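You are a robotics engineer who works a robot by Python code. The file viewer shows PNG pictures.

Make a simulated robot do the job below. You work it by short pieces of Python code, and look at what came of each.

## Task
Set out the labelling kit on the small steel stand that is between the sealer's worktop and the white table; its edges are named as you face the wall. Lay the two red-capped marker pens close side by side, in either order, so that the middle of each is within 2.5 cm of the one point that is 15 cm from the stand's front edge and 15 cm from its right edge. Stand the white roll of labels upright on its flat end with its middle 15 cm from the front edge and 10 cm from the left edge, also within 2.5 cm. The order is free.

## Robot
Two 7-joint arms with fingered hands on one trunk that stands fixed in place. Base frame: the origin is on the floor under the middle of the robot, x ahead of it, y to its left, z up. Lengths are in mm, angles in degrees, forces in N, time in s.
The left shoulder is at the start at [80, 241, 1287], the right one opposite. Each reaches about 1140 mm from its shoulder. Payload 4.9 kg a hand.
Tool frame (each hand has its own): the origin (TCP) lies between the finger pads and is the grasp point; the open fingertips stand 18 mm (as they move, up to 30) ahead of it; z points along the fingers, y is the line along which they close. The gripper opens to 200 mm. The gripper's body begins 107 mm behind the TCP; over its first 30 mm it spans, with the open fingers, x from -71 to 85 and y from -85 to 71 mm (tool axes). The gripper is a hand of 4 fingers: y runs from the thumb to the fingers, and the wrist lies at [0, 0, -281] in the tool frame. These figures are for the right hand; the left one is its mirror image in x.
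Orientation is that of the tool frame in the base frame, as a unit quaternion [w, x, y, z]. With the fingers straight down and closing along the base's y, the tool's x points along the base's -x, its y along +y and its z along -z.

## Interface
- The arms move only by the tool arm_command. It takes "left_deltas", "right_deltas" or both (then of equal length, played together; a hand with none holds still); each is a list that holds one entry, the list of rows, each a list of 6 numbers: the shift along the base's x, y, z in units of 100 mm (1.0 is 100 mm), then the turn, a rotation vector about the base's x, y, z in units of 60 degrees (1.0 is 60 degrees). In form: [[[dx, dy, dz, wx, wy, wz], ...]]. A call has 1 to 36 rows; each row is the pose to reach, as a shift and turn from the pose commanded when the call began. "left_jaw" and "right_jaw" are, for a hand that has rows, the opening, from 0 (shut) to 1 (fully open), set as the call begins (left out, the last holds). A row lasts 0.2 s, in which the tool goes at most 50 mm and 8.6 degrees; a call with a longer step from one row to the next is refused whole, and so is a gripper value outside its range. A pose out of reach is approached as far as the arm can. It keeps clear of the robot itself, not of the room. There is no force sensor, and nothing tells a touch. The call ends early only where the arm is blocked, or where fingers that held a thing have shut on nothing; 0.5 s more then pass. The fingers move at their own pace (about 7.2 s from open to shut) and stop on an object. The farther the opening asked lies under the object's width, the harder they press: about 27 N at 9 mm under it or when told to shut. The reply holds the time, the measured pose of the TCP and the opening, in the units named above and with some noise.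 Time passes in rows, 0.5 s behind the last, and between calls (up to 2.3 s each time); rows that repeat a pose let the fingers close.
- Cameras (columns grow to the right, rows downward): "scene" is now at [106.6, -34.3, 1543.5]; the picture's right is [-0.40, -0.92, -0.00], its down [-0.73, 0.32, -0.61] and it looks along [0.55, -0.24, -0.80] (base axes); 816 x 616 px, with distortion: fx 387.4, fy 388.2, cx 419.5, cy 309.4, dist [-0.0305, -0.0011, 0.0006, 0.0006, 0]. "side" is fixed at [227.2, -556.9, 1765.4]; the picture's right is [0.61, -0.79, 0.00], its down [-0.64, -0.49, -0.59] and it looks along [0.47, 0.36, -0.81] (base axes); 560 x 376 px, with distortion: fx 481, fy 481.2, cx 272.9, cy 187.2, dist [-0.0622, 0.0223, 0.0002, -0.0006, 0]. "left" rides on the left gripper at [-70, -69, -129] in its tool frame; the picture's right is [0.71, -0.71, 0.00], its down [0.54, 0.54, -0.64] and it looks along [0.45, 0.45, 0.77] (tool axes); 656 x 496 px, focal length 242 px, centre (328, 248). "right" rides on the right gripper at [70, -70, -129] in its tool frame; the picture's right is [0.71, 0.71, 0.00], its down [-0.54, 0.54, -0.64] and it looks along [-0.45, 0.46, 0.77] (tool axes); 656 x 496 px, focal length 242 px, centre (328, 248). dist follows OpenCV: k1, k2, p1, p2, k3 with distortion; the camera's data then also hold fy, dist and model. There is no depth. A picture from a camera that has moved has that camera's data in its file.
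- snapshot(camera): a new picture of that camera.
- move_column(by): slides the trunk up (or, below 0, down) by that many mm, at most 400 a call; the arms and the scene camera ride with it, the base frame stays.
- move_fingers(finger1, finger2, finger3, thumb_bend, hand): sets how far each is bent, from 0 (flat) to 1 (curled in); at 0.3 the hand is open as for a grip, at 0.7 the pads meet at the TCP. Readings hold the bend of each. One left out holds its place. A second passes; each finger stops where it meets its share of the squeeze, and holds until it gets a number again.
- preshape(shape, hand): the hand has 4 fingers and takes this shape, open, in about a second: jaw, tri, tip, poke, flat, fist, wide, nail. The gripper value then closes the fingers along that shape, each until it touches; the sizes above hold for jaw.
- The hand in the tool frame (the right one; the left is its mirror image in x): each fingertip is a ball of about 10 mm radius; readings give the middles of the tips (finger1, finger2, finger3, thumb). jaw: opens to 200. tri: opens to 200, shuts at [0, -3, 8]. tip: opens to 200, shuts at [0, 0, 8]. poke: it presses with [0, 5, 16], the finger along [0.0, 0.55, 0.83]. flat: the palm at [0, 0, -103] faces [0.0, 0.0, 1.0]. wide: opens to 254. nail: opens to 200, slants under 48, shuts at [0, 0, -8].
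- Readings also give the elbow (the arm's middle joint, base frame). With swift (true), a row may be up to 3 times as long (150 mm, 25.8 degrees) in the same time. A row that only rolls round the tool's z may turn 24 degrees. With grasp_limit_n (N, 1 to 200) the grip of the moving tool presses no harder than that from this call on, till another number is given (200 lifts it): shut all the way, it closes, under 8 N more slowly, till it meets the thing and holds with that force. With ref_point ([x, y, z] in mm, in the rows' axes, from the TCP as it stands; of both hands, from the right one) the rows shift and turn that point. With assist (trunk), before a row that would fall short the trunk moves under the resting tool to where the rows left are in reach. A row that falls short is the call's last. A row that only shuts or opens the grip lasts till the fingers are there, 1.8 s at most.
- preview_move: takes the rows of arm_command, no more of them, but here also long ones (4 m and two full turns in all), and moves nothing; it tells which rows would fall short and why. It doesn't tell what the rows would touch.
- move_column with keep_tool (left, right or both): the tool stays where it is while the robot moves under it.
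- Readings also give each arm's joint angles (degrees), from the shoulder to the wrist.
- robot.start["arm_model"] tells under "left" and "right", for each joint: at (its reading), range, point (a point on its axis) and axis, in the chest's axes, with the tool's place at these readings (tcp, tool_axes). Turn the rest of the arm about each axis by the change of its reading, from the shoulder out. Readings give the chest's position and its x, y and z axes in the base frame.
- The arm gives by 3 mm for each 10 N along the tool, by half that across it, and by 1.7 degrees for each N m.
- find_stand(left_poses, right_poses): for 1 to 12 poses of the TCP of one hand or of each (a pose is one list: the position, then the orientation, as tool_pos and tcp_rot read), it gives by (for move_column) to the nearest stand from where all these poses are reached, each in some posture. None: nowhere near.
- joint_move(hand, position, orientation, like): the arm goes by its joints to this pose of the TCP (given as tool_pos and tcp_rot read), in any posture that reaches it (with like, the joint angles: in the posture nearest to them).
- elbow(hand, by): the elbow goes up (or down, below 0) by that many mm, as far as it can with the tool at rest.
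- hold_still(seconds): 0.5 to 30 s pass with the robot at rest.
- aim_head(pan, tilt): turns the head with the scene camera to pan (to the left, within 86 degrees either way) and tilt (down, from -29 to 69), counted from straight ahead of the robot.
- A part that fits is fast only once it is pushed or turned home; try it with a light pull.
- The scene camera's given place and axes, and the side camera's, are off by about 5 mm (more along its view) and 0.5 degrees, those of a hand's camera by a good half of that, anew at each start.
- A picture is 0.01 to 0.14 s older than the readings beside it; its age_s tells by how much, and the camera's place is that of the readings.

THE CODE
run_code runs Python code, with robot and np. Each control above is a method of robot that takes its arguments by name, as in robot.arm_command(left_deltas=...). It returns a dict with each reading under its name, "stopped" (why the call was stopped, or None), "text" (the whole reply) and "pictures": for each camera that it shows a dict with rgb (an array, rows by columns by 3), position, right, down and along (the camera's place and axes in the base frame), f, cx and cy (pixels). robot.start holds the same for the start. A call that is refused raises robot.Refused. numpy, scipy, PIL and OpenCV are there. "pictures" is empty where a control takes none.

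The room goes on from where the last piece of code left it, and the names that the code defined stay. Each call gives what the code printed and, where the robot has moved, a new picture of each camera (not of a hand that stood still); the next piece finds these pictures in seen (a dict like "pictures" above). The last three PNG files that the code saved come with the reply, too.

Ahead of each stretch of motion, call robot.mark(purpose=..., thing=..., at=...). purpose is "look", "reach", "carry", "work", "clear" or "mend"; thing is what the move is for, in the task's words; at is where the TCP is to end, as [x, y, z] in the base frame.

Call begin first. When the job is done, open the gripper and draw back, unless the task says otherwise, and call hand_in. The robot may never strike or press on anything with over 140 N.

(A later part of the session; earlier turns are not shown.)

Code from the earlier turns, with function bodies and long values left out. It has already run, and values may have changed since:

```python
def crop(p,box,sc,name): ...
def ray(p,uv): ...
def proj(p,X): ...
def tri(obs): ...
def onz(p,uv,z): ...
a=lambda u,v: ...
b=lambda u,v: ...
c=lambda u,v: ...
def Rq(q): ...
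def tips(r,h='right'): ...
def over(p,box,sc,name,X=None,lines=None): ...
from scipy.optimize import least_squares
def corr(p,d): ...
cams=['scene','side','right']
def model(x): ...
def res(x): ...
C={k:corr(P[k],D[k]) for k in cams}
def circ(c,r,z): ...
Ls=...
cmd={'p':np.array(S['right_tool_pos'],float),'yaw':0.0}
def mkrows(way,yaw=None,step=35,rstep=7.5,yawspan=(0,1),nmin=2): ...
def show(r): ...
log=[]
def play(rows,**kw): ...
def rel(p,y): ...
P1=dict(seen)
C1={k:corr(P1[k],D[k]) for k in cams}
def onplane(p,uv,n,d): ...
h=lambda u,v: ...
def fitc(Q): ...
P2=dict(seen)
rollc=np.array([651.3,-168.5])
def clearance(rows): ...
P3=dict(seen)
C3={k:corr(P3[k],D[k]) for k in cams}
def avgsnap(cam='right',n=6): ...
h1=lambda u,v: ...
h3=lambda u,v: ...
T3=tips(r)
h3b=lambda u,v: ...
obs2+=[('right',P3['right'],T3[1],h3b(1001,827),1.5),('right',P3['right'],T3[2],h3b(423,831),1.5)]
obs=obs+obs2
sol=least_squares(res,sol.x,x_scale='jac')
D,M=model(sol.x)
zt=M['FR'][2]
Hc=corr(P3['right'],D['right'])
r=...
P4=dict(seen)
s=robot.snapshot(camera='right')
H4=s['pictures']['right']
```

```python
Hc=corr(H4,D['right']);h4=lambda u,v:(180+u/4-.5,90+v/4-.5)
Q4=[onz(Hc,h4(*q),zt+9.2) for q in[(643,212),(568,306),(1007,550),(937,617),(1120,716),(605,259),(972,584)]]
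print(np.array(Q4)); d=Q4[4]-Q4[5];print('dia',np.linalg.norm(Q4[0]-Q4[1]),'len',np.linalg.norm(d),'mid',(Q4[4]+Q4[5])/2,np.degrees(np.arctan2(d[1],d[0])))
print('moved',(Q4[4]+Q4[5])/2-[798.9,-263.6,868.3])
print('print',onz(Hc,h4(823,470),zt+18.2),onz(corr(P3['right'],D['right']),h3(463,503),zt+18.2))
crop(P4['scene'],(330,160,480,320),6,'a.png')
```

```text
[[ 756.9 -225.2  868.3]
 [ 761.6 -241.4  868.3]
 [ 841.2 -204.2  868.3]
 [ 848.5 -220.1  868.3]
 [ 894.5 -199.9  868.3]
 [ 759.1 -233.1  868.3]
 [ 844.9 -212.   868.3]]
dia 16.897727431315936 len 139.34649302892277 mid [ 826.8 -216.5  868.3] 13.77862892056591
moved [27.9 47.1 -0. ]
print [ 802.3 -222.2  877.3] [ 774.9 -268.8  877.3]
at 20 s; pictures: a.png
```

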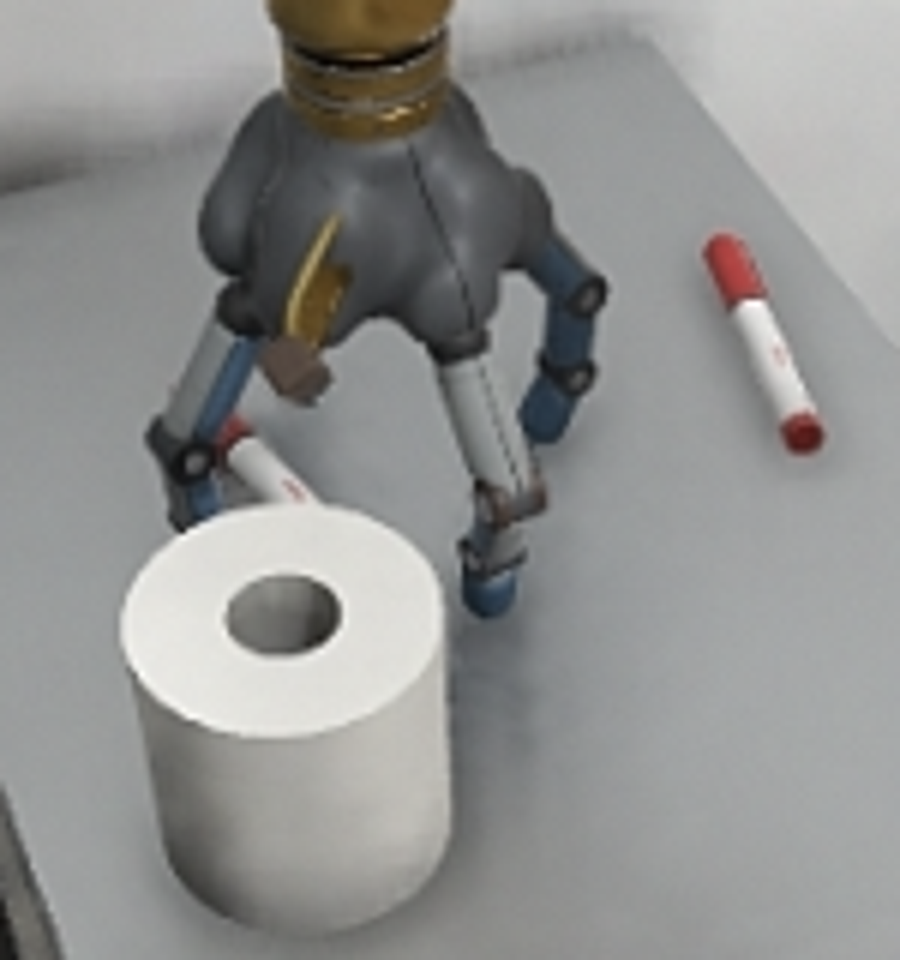

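```python
robot.mark(purpose='mend',thing='first red-capped marker pen',at=[826.8,-216.5,870])
r=play(mkrows([(799,-263.4,905),(803,-258,930)],step=22))
r=robot.preshape(shape='nail',hand='right');show(r)
def clearance(rows,pin=110):
    m1=1e9
    R=np.array([[0]*6]+rows)
    for t in np.linspace(0,len(rows),6*len(rows)):
        q=np.array([np.interp(t,np.arange(len(R)),R[:,i]) for i in range(6)])
        p=cmd['p']+q[:3]*100; y=cmd['yaw']+q[5]*60
        Pn=[(rr,0,y+180*k) for k in range(2) for rr in(60,90,120,146)]+[(rr,0,y+90+180*k) for k in range(2) for rr in(50,pin)]+[(99,129,y+225)]
        for rr,zz,an in Pn:
            f=p+[rr*np.cos(np.radians(an)),rr*np.sin(np.radians(an)),zz]
            m1=min(m1,np.hypot(max(0,np.linalg.norm(f[:2]-rollc)-54),max(0,f[2]-972))-13)
    return round(float(m1),1)
rows=mkrows([(815,-238,940),(826.8,-216.5,935),(826.8,-216.5,905)],yaw=-166.2,step=9,rstep=7,yawspan=(0,0.85))
print(len(rows),clearance(rows,98))
pv=robot.preview_move(right_deltas=[rows])['text'];print(pv)
if clearance(rows,98)>10 and 'every row is in reach' in pv:
    r=play(rows,right_jaw=0.16)
```

```text
stopped None
clock 21.3
right_tool_pos [802.2, -258.2, 930.6]
right_tcp_rot [-0.001, 0.645, 0.764, 0.001]
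right_width 129.6
right_bend [0.44, 0.44, 0.44, 0.44]
right_fingertips [[74.4, 0.2, 7.8], [0.2, 75.0, 8.5], [-74.7, -0.2, 8.4], [-0.6, -75.4, 7.2]]
right_joint angles [38.7, 86.6, -94.9, 78.3, 87.4, -84.3, 30.2]
right_elbow [455.7, -490.9, 1259.8]
chest position [6.4, -1.8, 1286.7]
cmd {'p': array([ 803., -258.,  930.]), 'yaw': -79.9}
stopped None
clock 22.2
right_tool_pos [802.3, -258.2, 930.3]
right_tcp_rot [-0.002, 0.645, 0.764, 0.0]
right_width 193.4
right_bend [0.0, 0.31, 0.0, 0.32]
right_fingertips [[141.0, -0.1, -8.7], [-0.3, 107.8, 8.1], [-143.1, -0.7, -10.3], [-0.6, -108.0, 8.2]]
right_joint angles [38.7, 86.5, -94.9, 78.3, 87.4, -84.3, 30.1]
right_elbow [455.7, -490.9, 1259.8]
chest position [6.5, -1.9, 1286.7]
20 12.6
every row is in reach
right fingertips at the last pose, as now bent (base frame): [[966.0, -182.0, 916.0], [852.0, -322.0, 897.0], [686.0, -250.0, 917.0], [800.0, -110.0, 897.0]]
stopped None
clock 26.6
right_tool_pos [826.3, -215.1, 905.4]
right_tcp_rot [-0.001, 0.993, 0.119, -0.002]
right_width 32.0
right_bend [0.0, 0.7, 0.0, 0.59]
right_fingertips [[144.6, 0.1, -12.0], [0.0, 25.2, -7.6], [-144.5, -0.4, -11.4], [-0.2, -25.8, -8.3]]
right_joint angles [32.4, 84.2, -94.6, 71.5, 85.9, -83.7, 115.9]
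right_elbow [479.0, -444.1, 1236.6]
chest position [6.4, -2.0, 1287.0]
cmd {'p': array([ 826.8, -216.5,  905. ]), 'yaw': -166.2}
at 27 s; pictures: scene, right, side
```

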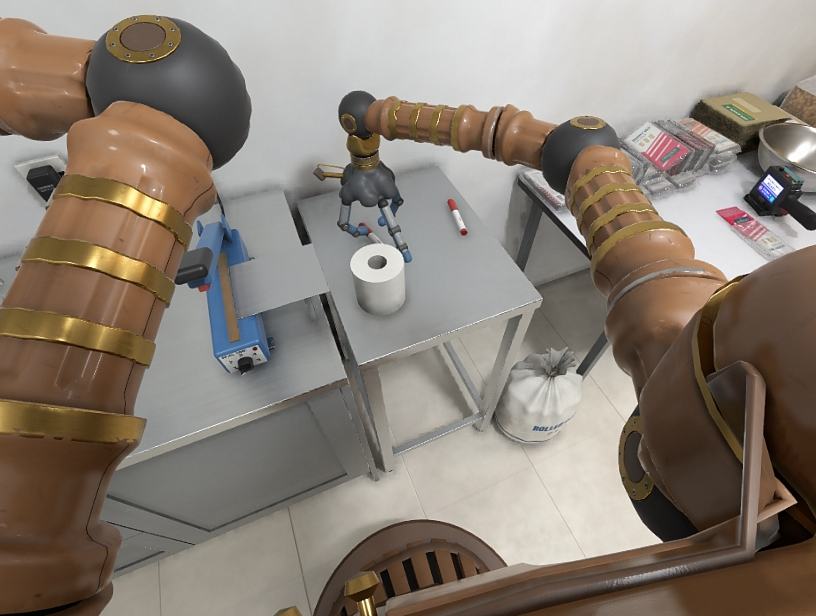

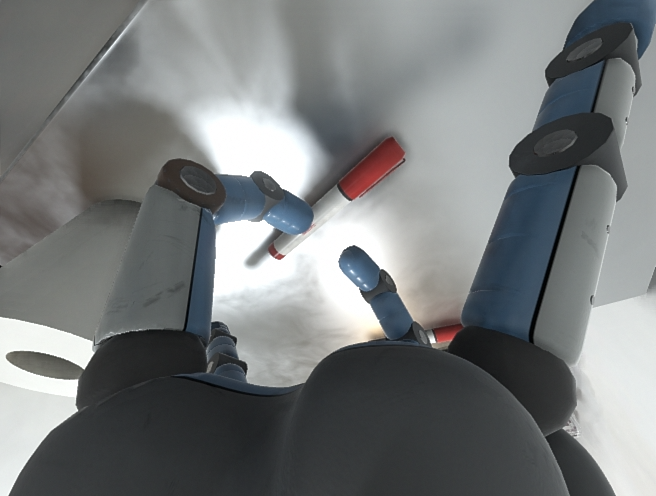

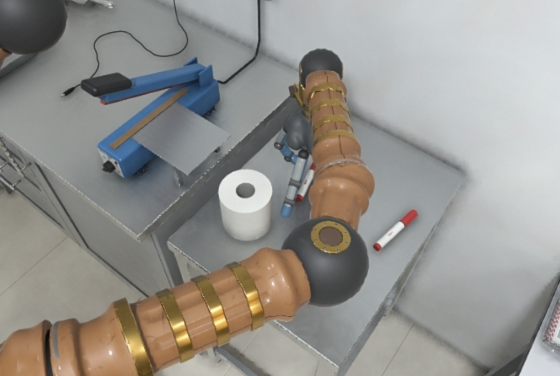

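```python
P5=dict(seen);Hc=corr(P5['right'],D['right'])
over(Hc,(240,120,420,300),6,'a.png',np.r_[tips(r),[Q4[4],Q4[5],Q4[6]]],[np.array([Q4[4],Q4[5]])])
over(corr(P5['scene'],D['scene']),(320,160,430,270),9,'b.png',tips(r))
```

```text
at 27 s; pictures: a.png, b.png
```

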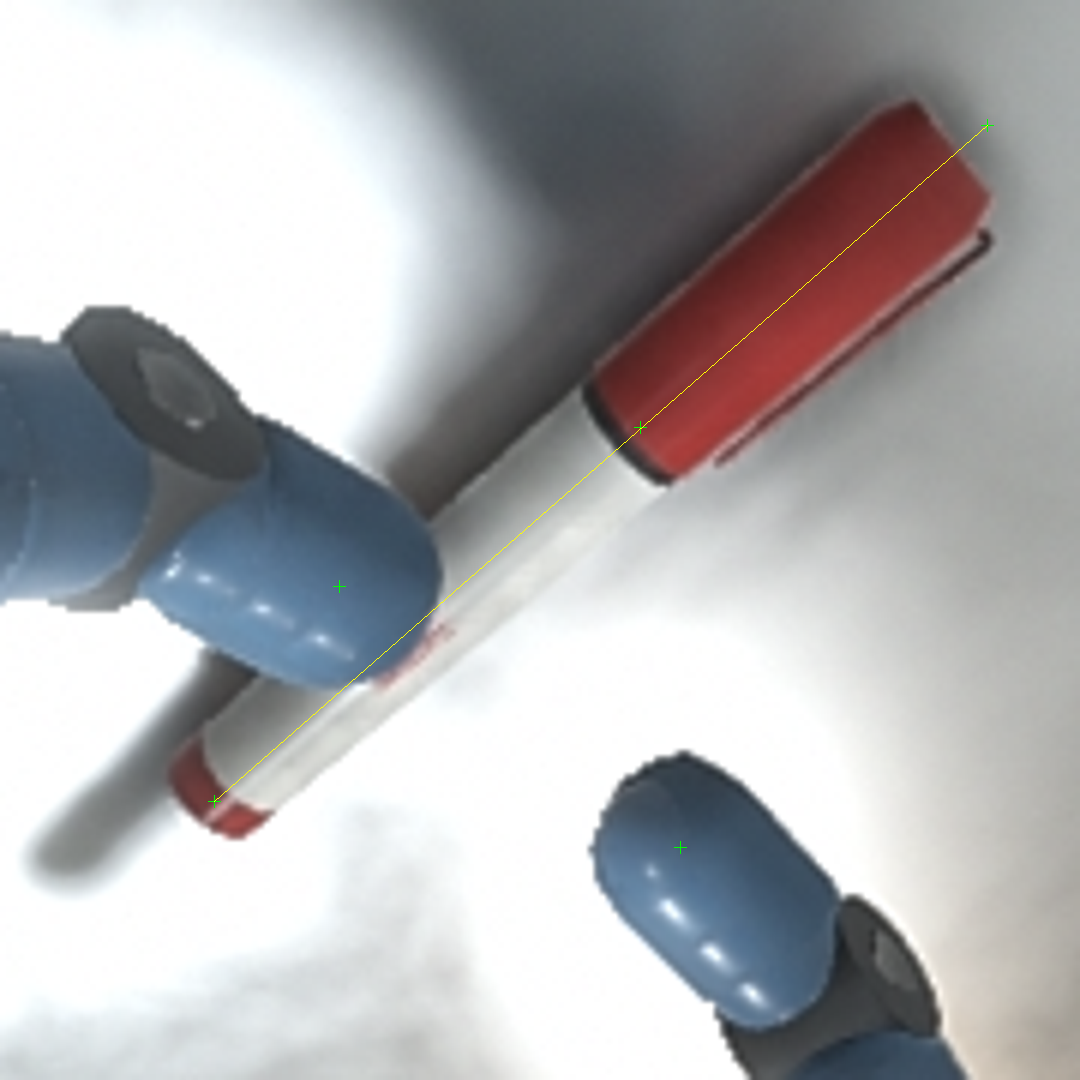

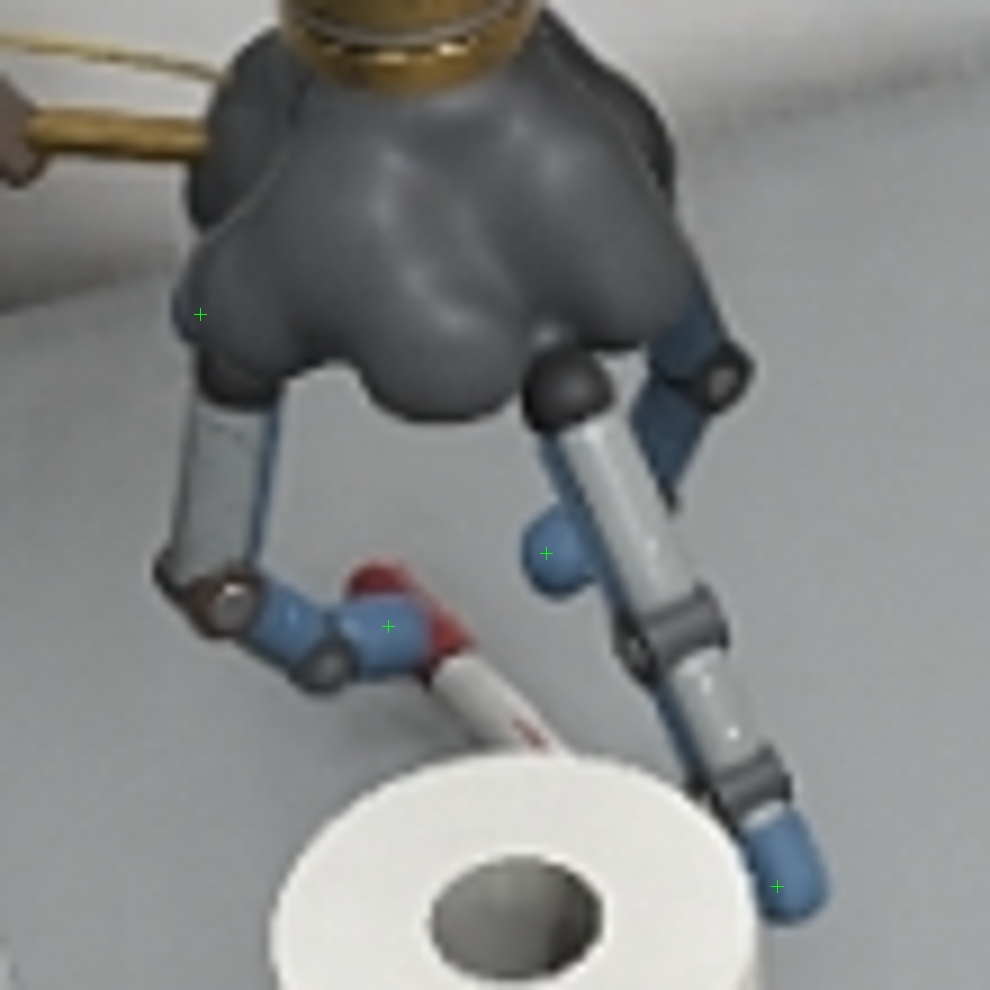

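```python
e=onz(Hc,(240+954/6-.5,120+148/6-.5),zt+9.2);print(e,np.linalg.norm(e-Q4[5]),(e+Q4[5])/2)
robot.mark(purpose='reach',thing='first red-capped marker pen',at=[824.7,-218,861])
r=play(mkrows([(824.8,-218.1,885),(824.8,-218.1,861)],step=14))
if r['stopped'] is None:
    r=play([[0,0,0,0,0,0]],right_jaw=0.0,grasp_limit_n=5)
```

```text
[ 890.5 -200.3  868.3] 135.42859620358075 [ 824.8 -216.7  868.3]
stopped None
clock 27.8
right_tool_pos [823.4, -216.1, 862.2]
right_tcp_rot [-0.001, 0.993, 0.119, -0.002]
right_width 32.2
right_bend [0.0, 0.7, 0.0, 0.59]
right_fingertips [[145.7, -0.3, -13.2], [0.0, 25.2, -7.6], [-144.5, -0.4, -11.4], [-0.2, -25.8, -8.3]]
right_joint angles [32.0, 81.3, -96.4, 70.0, 83.8, -81.0, 115.3]
right_elbow [477.1, -438.9, 1218.6]
chest position [7.4, -1.2, 1288.1]
cmd {'p': array([ 824.8, -218.1,  861. ]), 'yaw': -166.2}
stopped None
clock 29.3
right_tool_pos [824.1, -216.5, 862.2]
right_tcp_rot [-0.001, 0.993, 0.119, -0.002]
right_width 15.3
right_bend [0.1, 0.73, 0.1, 0.62]
right_fingertips [[137.8, -0.2, -6.7], [-0.1, 16.7, -8.9], [-136.2, 0.0, -4.7], [-0.2, -16.9, -8.4]]
right_joint angles [32.0, 81.3, -96.3, 69.9, 83.9, -81.1, 115.1]
right_elbow [477.1, -438.9, 1218.6]
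chest position [7.0, -1.1, 1288.1]
cmd {'p': array([ 824.8, -218.1,  861. ]), 'yaw': -166.2}
at 29 s; pictures: scene, right, side
```

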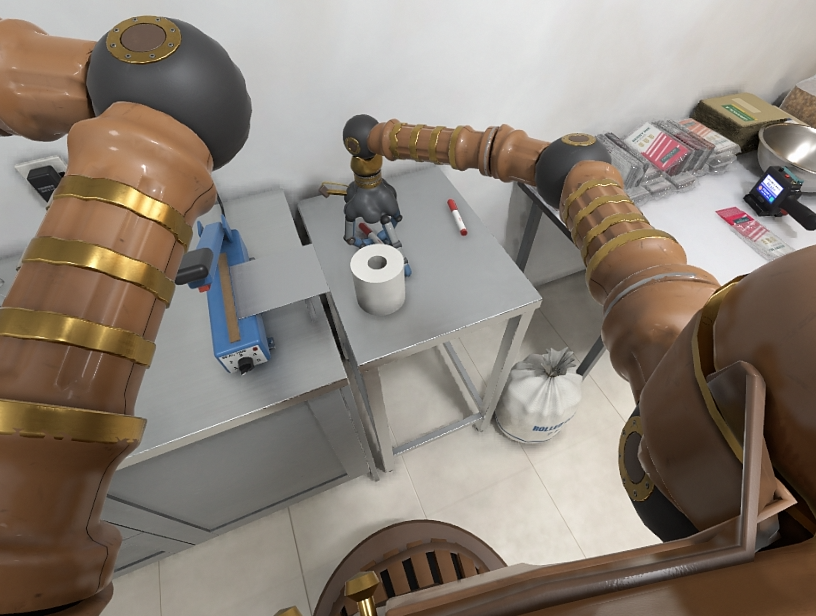

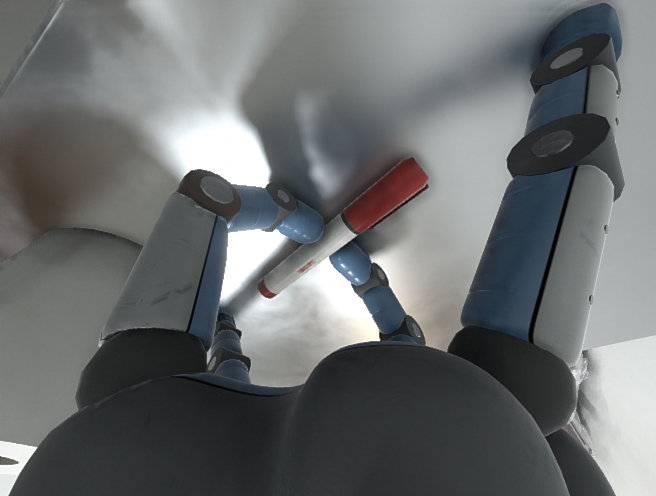

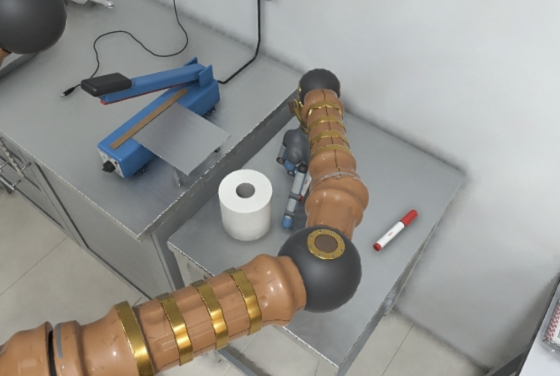

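```python
end=[653,-351,861.5]
rows=mkrows([(824.8,-218.1,885),(824,-222,902),(740,-325,902),(653,-351,900),(653,-351,885),end],yaw=-180,step=22,rstep=4,yawspan=(0.2,0.85))
print(len(rows),clearance(rows,75),np.round(np.array(rows)[:4,:3]*100,1),np.round(np.diff(np.array(rows)[-4:,:3],axis=0)*100,1))
if clearance(rows,75)>12:
    robot.mark(purpose='carry',thing='first red-capped marker pen',at=end)
    r=play(rows)
```

```text
18 23.2 [[ -0.   -0.1   7.3]
 [ -0.1  -0.4  17.7]
 [ -0.3  -1.6  30.8]
 [ -7.5 -11.6  38. ]] [[  0.    0.  -13.1]
 [ -0.    0.  -10.4]
 [  0.   -0.   -7.3]]
stopped None
clock 33.4
right_tool_pos [653.6, -350.6, 870.0]
right_tcp_rot [-0.002, 1.0, 0.0, 0.002]
right_width 15.3
right_bend [0.22, 0.73, 0.21, 0.62]
right_fingertips [[122.3, 2.1, 3.1], [-0.1, 16.7, -8.9], [-123.7, 0.2, 1.5], [-0.2, -16.9, -8.4]]
right_joint angles [61.1, 81.8, -100.4, 104.3, 79.2, -81.7, 134.8]
right_elbow [329.0, -607.7, 1215.5]
chest position [3.8, -0.8, 1288.7]
cmd {'p': array([ 653. , -351. ,  861.5]), 'yaw': -180.0}
at 33 s; pictures: scene, right, side
```

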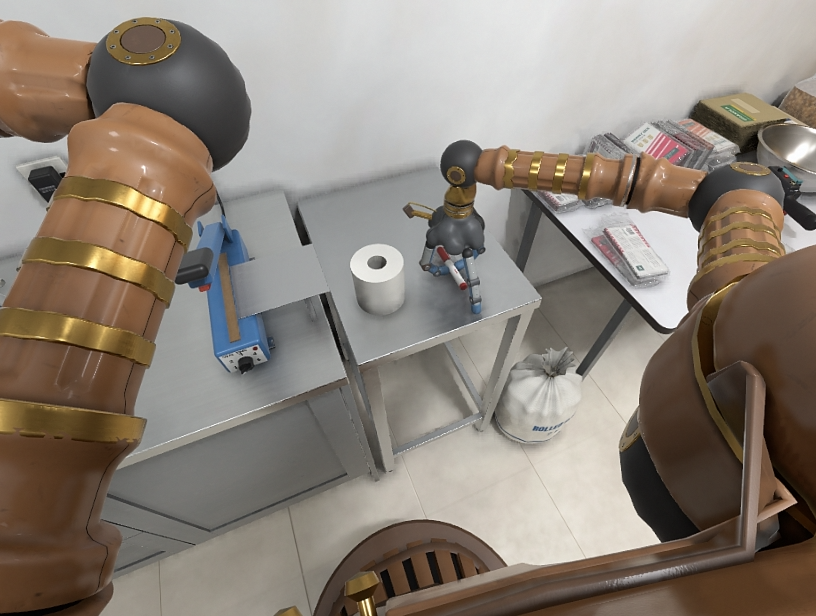

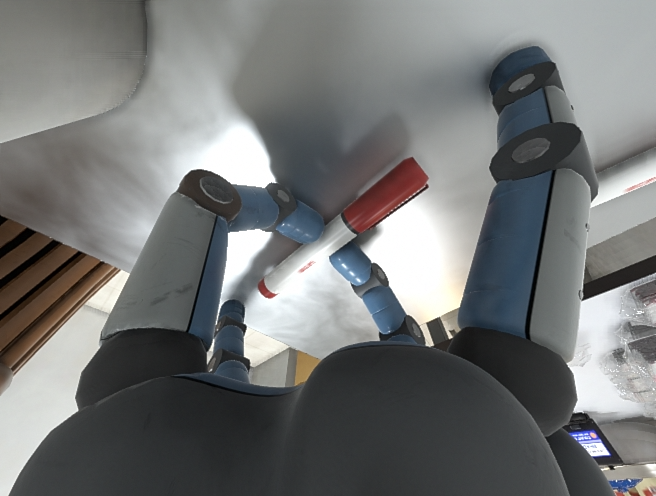

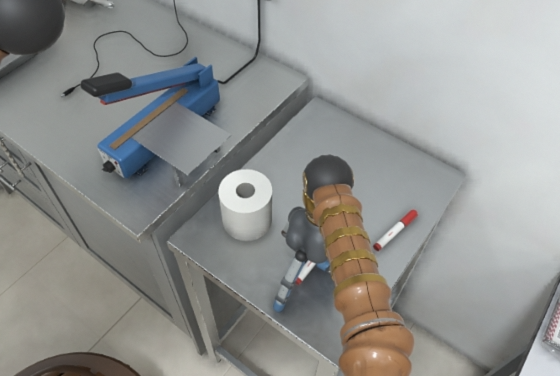

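```python
r=robot.move_fingers(finger1=0.0,finger3=0.0,hand='right');show(r);print(r['right_shape'])
```

```text
stopped None
clock 34.6
right_tool_pos [652.0, -351.0, 865.8]
right_tcp_rot [-0.002, 1.0, -0.001, 0.004]
right_width 118.0
right_bend [0.15, 0.73, 0.12, 0.62]
right_fingertips [[132.7, 0.3, -2.6], [-0.1, 16.7, -8.9], [-135.8, 0.0, -5.8], [-0.2, -16.9, -8.4]]
right_joint angles [61.4, 81.5, -100.8, 104.7, 78.5, -81.2, 135.1]
right_elbow [325.2, -609.6, 1212.0]
chest position [3.4, -1.6, 1287.4]
fingers
at 35 s; pictures: scene, right, side
```

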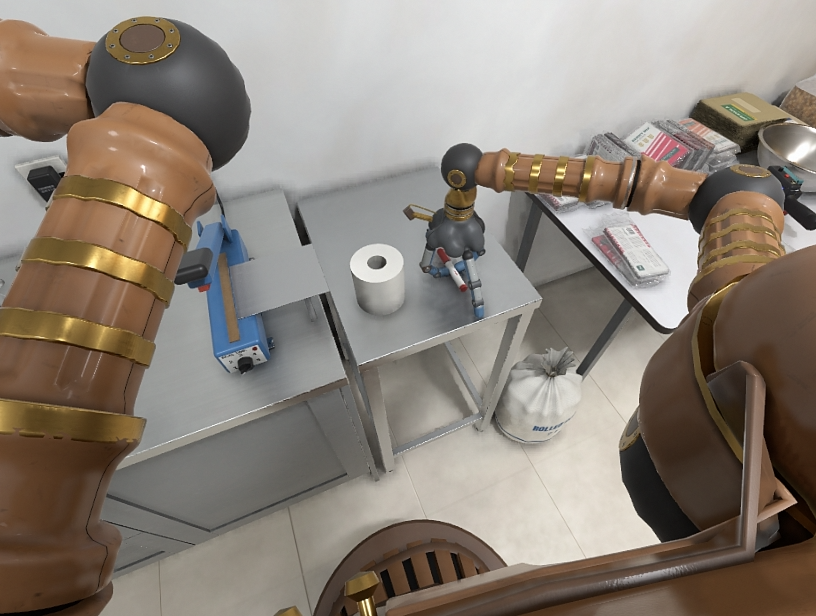

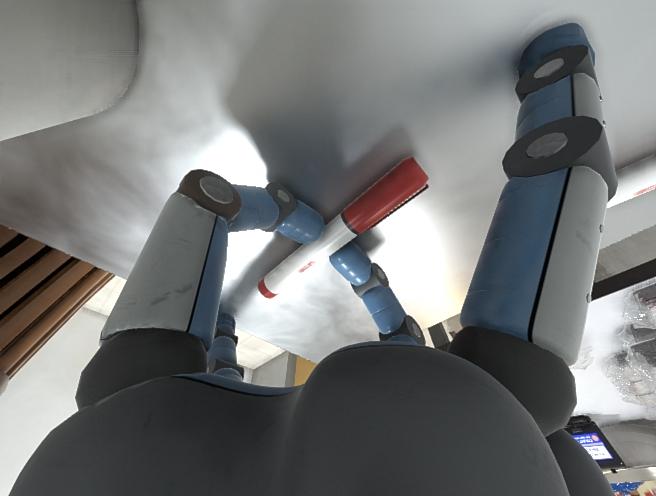

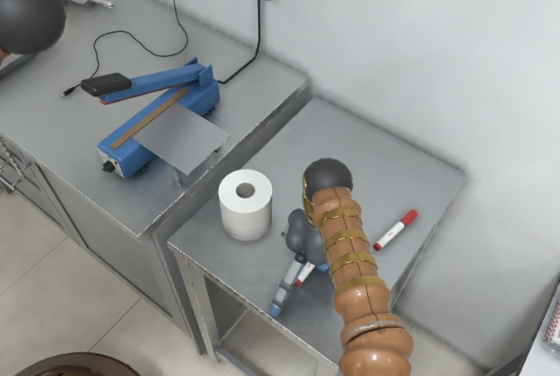

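```python
s=robot.snapshot(camera='right');H=s['pictures']['right'];print(H['position'],seen['right']['position'],s['text'][:600])
crop(H,(0,0,656,496),2,'a.png')
print(robot.preview_move(right_deltas=[[[0,0,0,0,0,0]]])['text'])
```

```text
[ 721.2 -281.5  994.6] [ 721.2 -281.5  994.6] taken
every row is in reach
right fingertips at the last pose, as now bent (base frame): [[784.0, -352.0, 864.0], [652.0, -367.0, 871.0], [516.0, -350.0, 868.0], [652.0, -334.0, 871.0]]
at 35 s; pictures: scene, side, a.png
```

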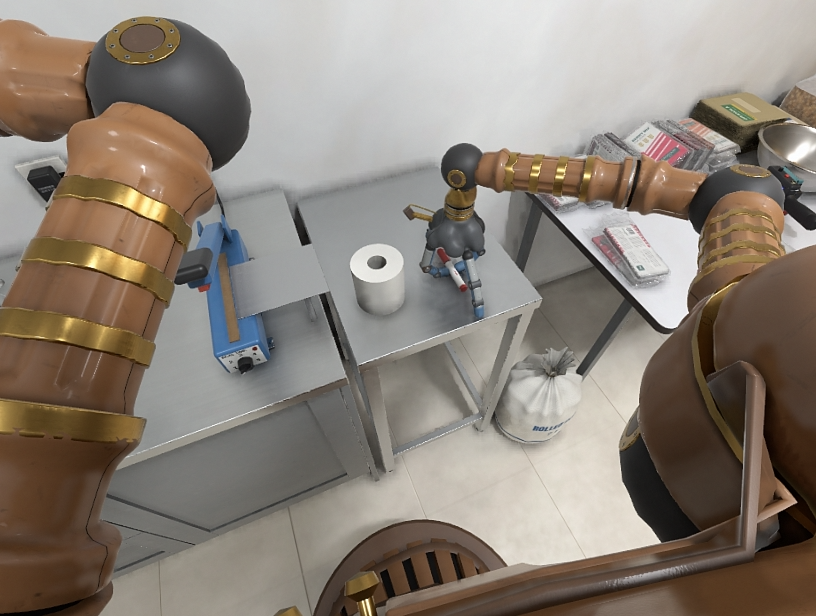

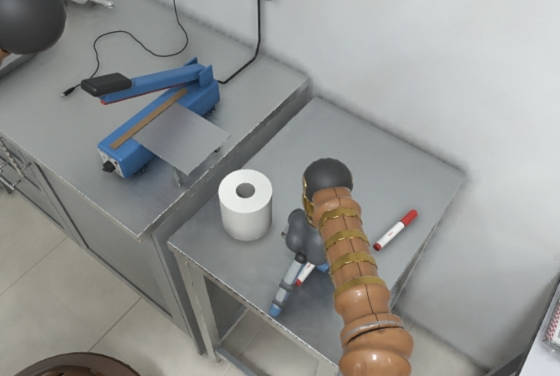

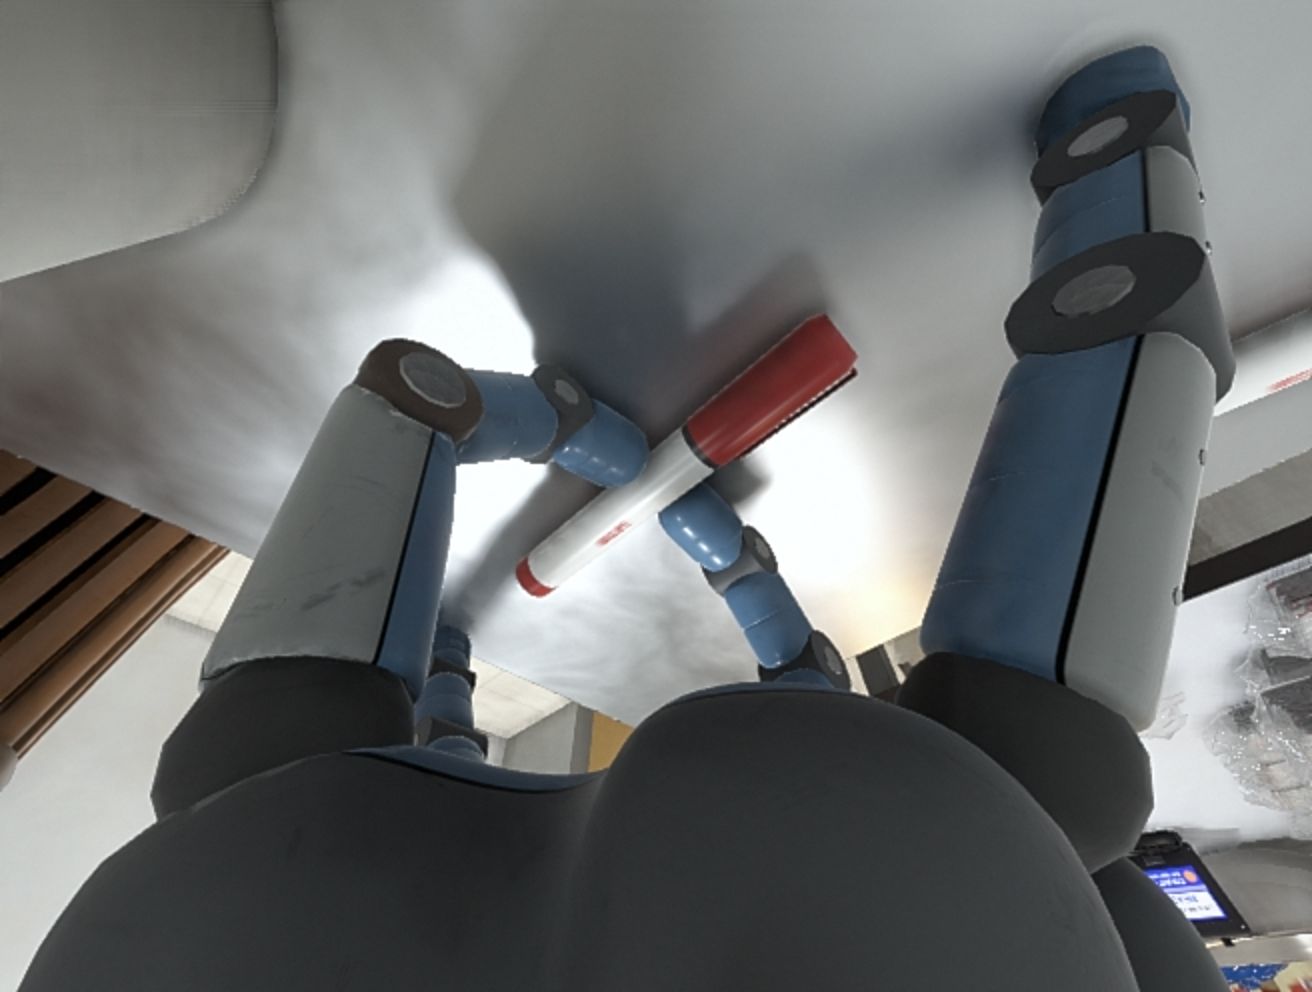

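```python
r=robot.move_fingers(finger1=0.0,finger3=0.0,hand='right');show(r);print(r['right_shape'])
```

```text
stopped None
clock 35.5
right_tool_pos [651.7, -350.2, 862.2]
right_tcp_rot [-0.001, 1.0, -0.001, 0.001]
right_width 124.6
right_bend [0.1, 0.73, 0.02, 0.62]
right_fingertips [[138.5, 0.7, -6.6], [-0.1, 16.7, -8.9], [-140.1, 0.3, -8.9], [-0.2, -16.9, -8.4]]
right_joint angles [61.1, 81.5, -100.9, 104.3, 78.9, -81.4, 134.9]
right_elbow [329.7, -607.9, 1212.4]
chest position [5.2, -1.5, 1286.4]
fingers
at 36 s; pictures: scene, right, side
```

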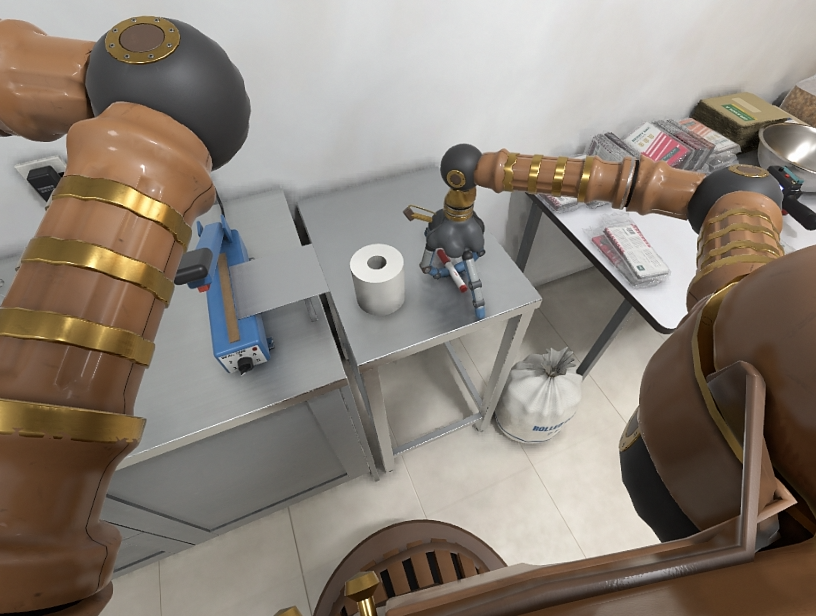

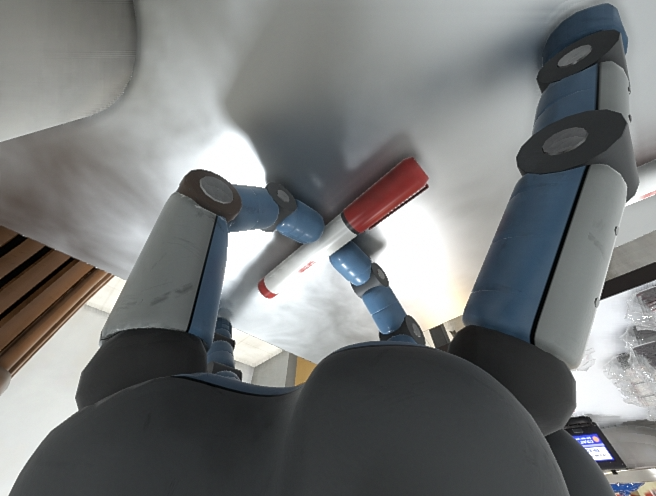

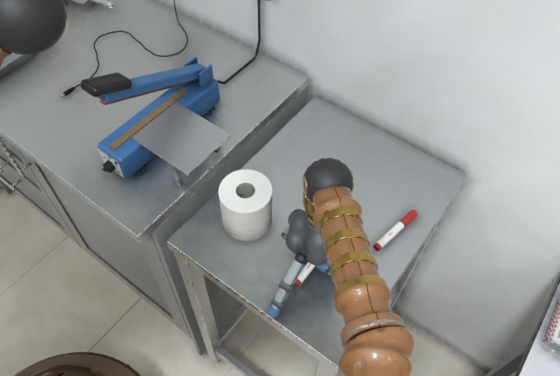

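```python
robot.mark(purpose='clear',thing='first red-capped marker pen',at=[653,-351,895])
r=play([[0,0,0,0,0,0]],right_jaw=0.16);print(r['right_shape'])
ft=np.array(r['right_fingertips'])
d=M['p2cap']-M['p2end'];u2=d/np.linalg.norm(d);mid2=M['p2end']+u2*67.5;hd2=np.degrees(np.arctan2(d[1],d[0]));print(mid2,hd2)
if ft[1,1]-ft[3,1]>43:
    if r['right_shape']=='nail':
        robot.mark(purpose='reach',thing='second red-capped marker pen',at=[float(mid2[0]),float(mid2[1]),861])
        rows=mkrows([(653,-351,895),(656,-353,925),(mid2[0],mid2[1],930),(mid2[0],mid2[1],898)],yaw=-180+hd2,step=30,yawspan=(0.2,0.9))
        r=play(rows)
    else:
        r=play(mkrows([(653,-351,915)],step=25))
```

```text
stopped None
clock 37.0
right_tool_pos [651.7, -350.2, 862.2]
right_tcp_rot [-0.001, 1.0, -0.001, 0.0]
right_width 32.6
right_bend [0.0, 0.7, 0.0, 0.58]
right_fingertips [[143.2, -0.1, -11.4], [0.2, 26.2, -8.2], [-144.9, 0.3, -13.6], [0.2, -24.3, -7.4]]
right_joint angles [61.1, 81.5, -100.8, 104.2, 78.9, -81.5, 134.8]
right_elbow [327.6, -607.7, 1214.1]
chest position [5.2, -1.5, 1286.4]
cmd {'p': array([ 653. , -351. ,  861.5]), 'yaw': -180.0}
nail
[ 827.6 -449.5  868.6] -10.560390641482583
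stopped None
clock 40.1
right_tool_pos [826.4, -447.8, 898.8]
right_tcp_rot [0.0, 0.996, -0.09, -0.002]
right_width 32.6
right_bend [0.0, 0.7, 0.0, 0.59]
right_fingertips [[142.2, -0.4, -9.3], [0.2, 26.2, -8.2], [-145.6, 0.0, -13.3], [0.2, -24.3, -7.4]]
right_joint angles [45.8, 84.1, -94.9, 63.0, 86.8, -82.9, 118.0]
right_elbow [418.6, -530.9, 1235.3]
chest position [6.5, -2.7, 1285.7]
cmd {'p': array([ 827.6, -449.5,  898. ]), 'yaw': -190.56039064148257}
at 40 s; pictures: scene, right, side
```

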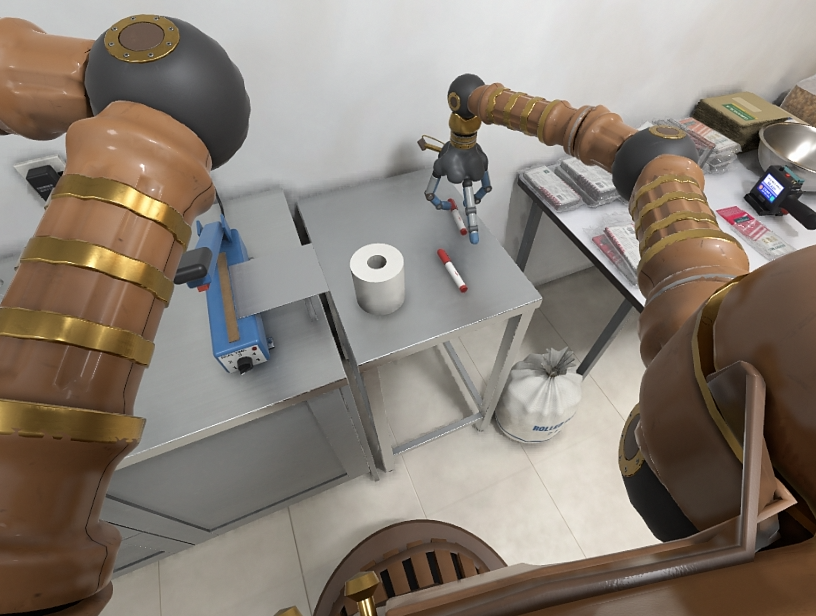

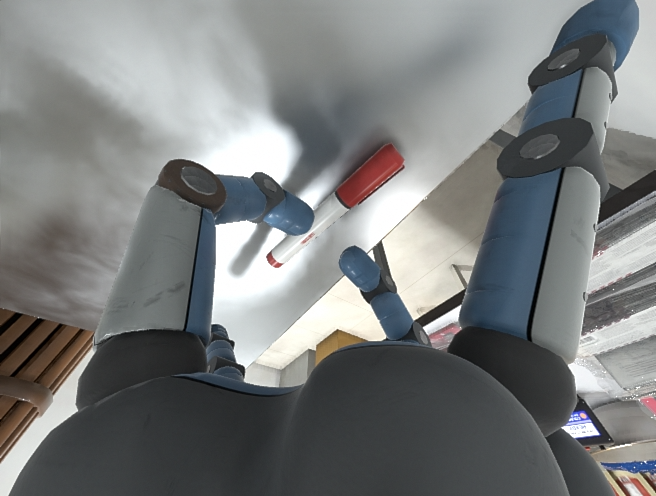

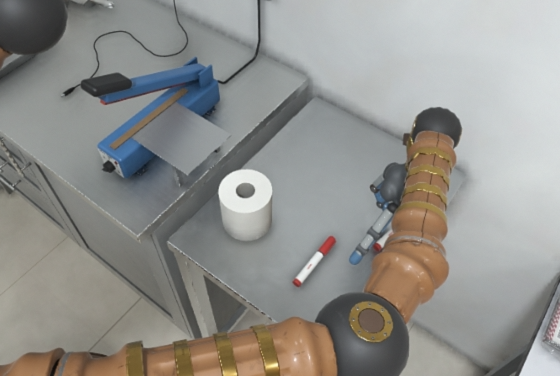

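```python
P6=dict(seen);C6={k:corr(P6[k],D[k]) for k in cams}
def penline(m,hd): u=np.array([np.cos(np.radians(hd)),np.sin(np.radians(hd)),0]);m=np.array([m[0],m[1],zt+9.2]);return np.array([m-67.5*u,m+67.5*u])
Lq=[penline(mid2,hd2),penline((652.4,-350.2),0)]
over(C6['right'],(240,120,420,300),6,'a.png',tips(r),Lq[:1])
over(C6['scene'],(400,220,560,340),7,'b.png',None,Lq+[Ls[0]])
over(C6['side'],(270,220,370,310),9,'c.png',None,Lq)
for uv in[(520,109),(490,137),(440,183),(381,239),(320,297),(250,365),(50,320),(5,309)]: print(uv,onz(C6['right'],uv,zt))
# finger joints in the nail pinch (thumb), from the picture with the pen held
Rt=Rq(r['right_tcp_rot']);tp=np.array(r['right_tool_pos']);nx=Rt.apply([1,0,0])
for uv in[(269,184),(199,180)]: print(Rt.inv().apply(onplane(C6['right'],uv,nx,nx@tp+11)-tp))
```

```text
(520, 109) [ 948.9 -507.   859.1]
(490, 137) [ 929.1 -506.8  859.1]
(440, 183) [ 889.5 -506.1  859.1]
(381, 239) [ 825.5 -506.2  859.1]
(320, 297) [ 727.3 -506.4  859.1]
(250, 365) [ 527.  -508.8  859.1]
(50, 320) [ 502.6 -259.7  859.1]
(5, 309) [ 500.7 -217.6  859.1]
[ 11.  -51.5 -15.4]
[ 11.  -74.7 -47. ]
at 40 s; pictures: a.png, b.png, c.png
```

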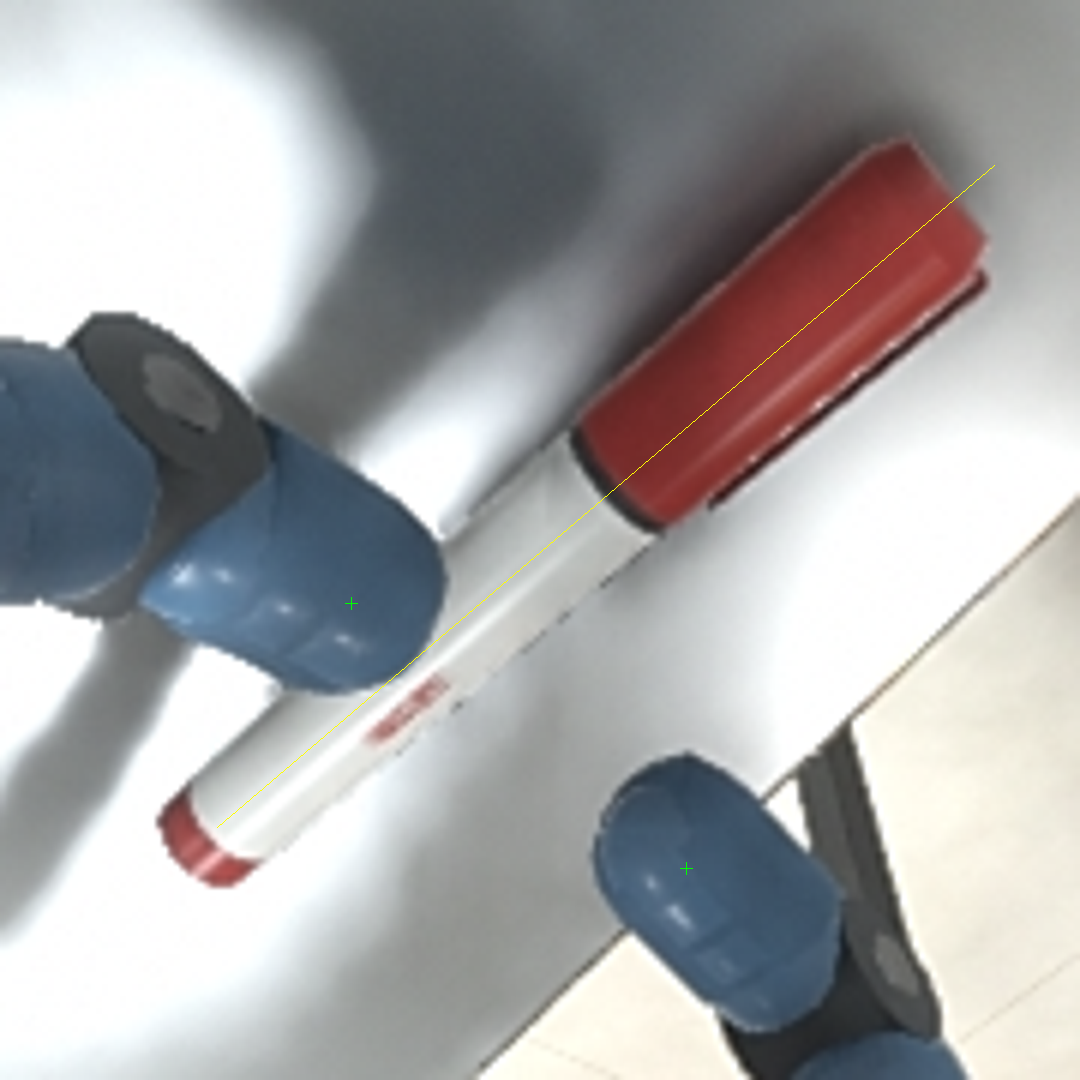

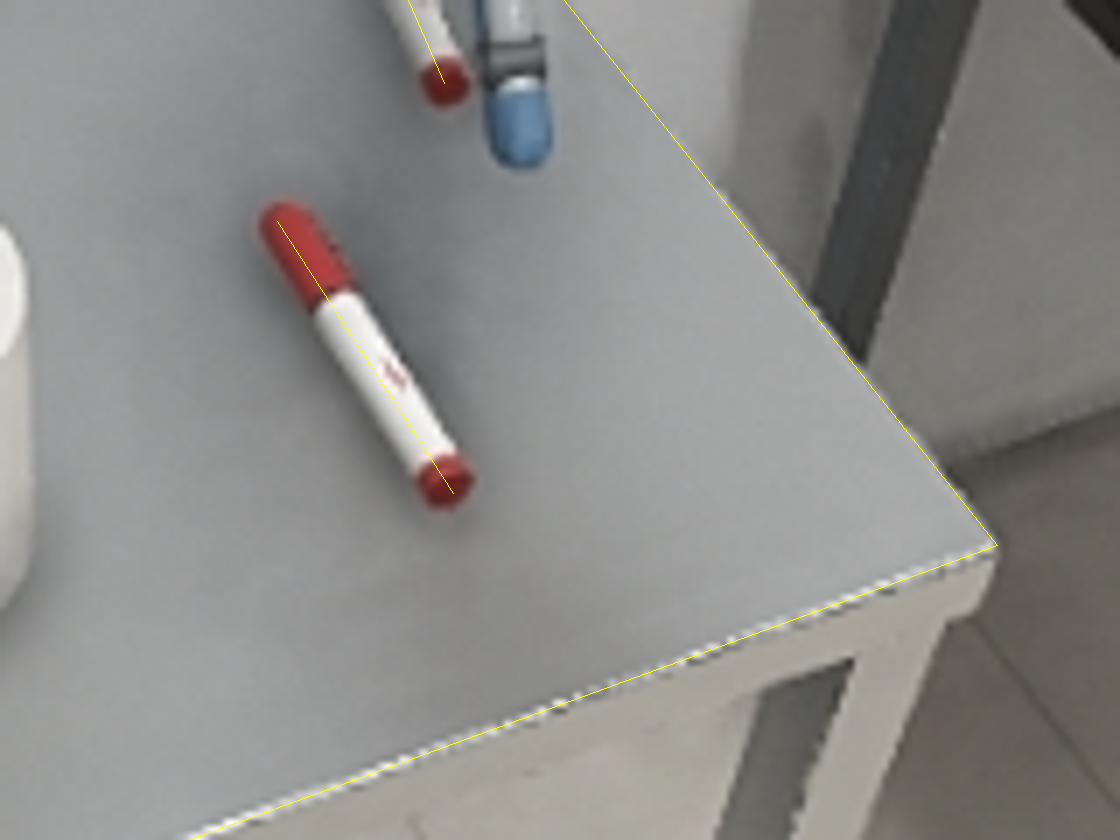

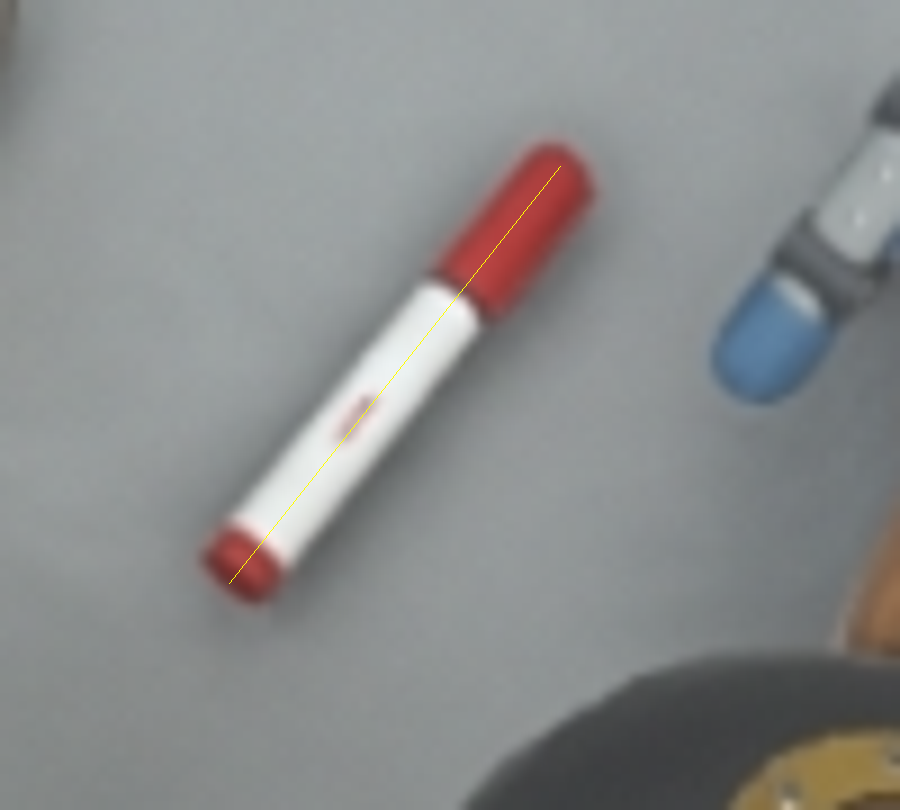

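```python
h6=lambda u,v:(240+u/6-.5,120+v/6-.5)
e1=onz(C6['right'],h6(950,190),zt+9.2);e0=onz(C6['right'],h6(198,847),zt+9.2);m2=(e0+e1)/2;d=e1-e0;hd2=np.degrees(np.arctan2(d[1],d[0]));print(e0,e1,m2,np.linalg.norm(d),hd2)
g=m2[:2]+[1.0,-1.5]
r=play(mkrows([(g[0],g[1],882),(g[0],g[1],861)],yaw=-180+hd2,step=14))
if r['stopped'] is None:
    r=play([[0,0,0,0,0,0]],right_jaw=0.065,grasp_limit_n=5)
```

```text
[ 756.1 -436.5  868.3] [ 889.4 -459.8  868.3] [ 822.7 -448.2  868.3] 135.3552231959871 -9.915238406336993
stopped None
clock 41.4
right_tool_pos [822.4, -448.1, 862.1]
right_tcp_rot [0.0, 0.996, -0.087, -0.001]
right_width 32.6
right_bend [0.0, 0.7, 0.0, 0.59]
right_fingertips [[140.6, -0.8, -8.0], [0.2, 26.2, -8.2], [-145.6, 0.0, -13.3], [0.2, -24.3, -7.4]]
right_joint angles [46.0, 81.2, -95.5, 62.7, 84.5, -81.1, 117.5]
right_elbow [417.1, -528.2, 1215.8]
chest position [6.3, -2.7, 1285.8]
cmd {'p': array([ 823.7, -449.7,  861. ]), 'yaw': -189.91523840633698}
stopped None
clock 42.7
right_tool_pos [821.8, -448.8, 862.9]
right_tcp_rot [0.0, 0.996, -0.086, -0.001]
right_width 16.7
right_bend [0.11, 0.73, 0.12, 0.61]
right_fingertips [[136.9, 0.3, -5.8], [0.2, 16.3, -9.4], [-136.4, 0.1, -4.9], [-0.2, -16.6, -9.2]]
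right_joint angles [46.0, 81.3, -95.4, 62.7, 84.6, -81.1, 117.5]
right_elbow [415.2, -529.6, 1218.9]
chest position [6.2, -2.5, 1285.8]
cmd {'p': array([ 823.7, -449.7,  861. ]), 'yaw': -189.91523840633698}
at 43 s; pictures: scene, right, side
```

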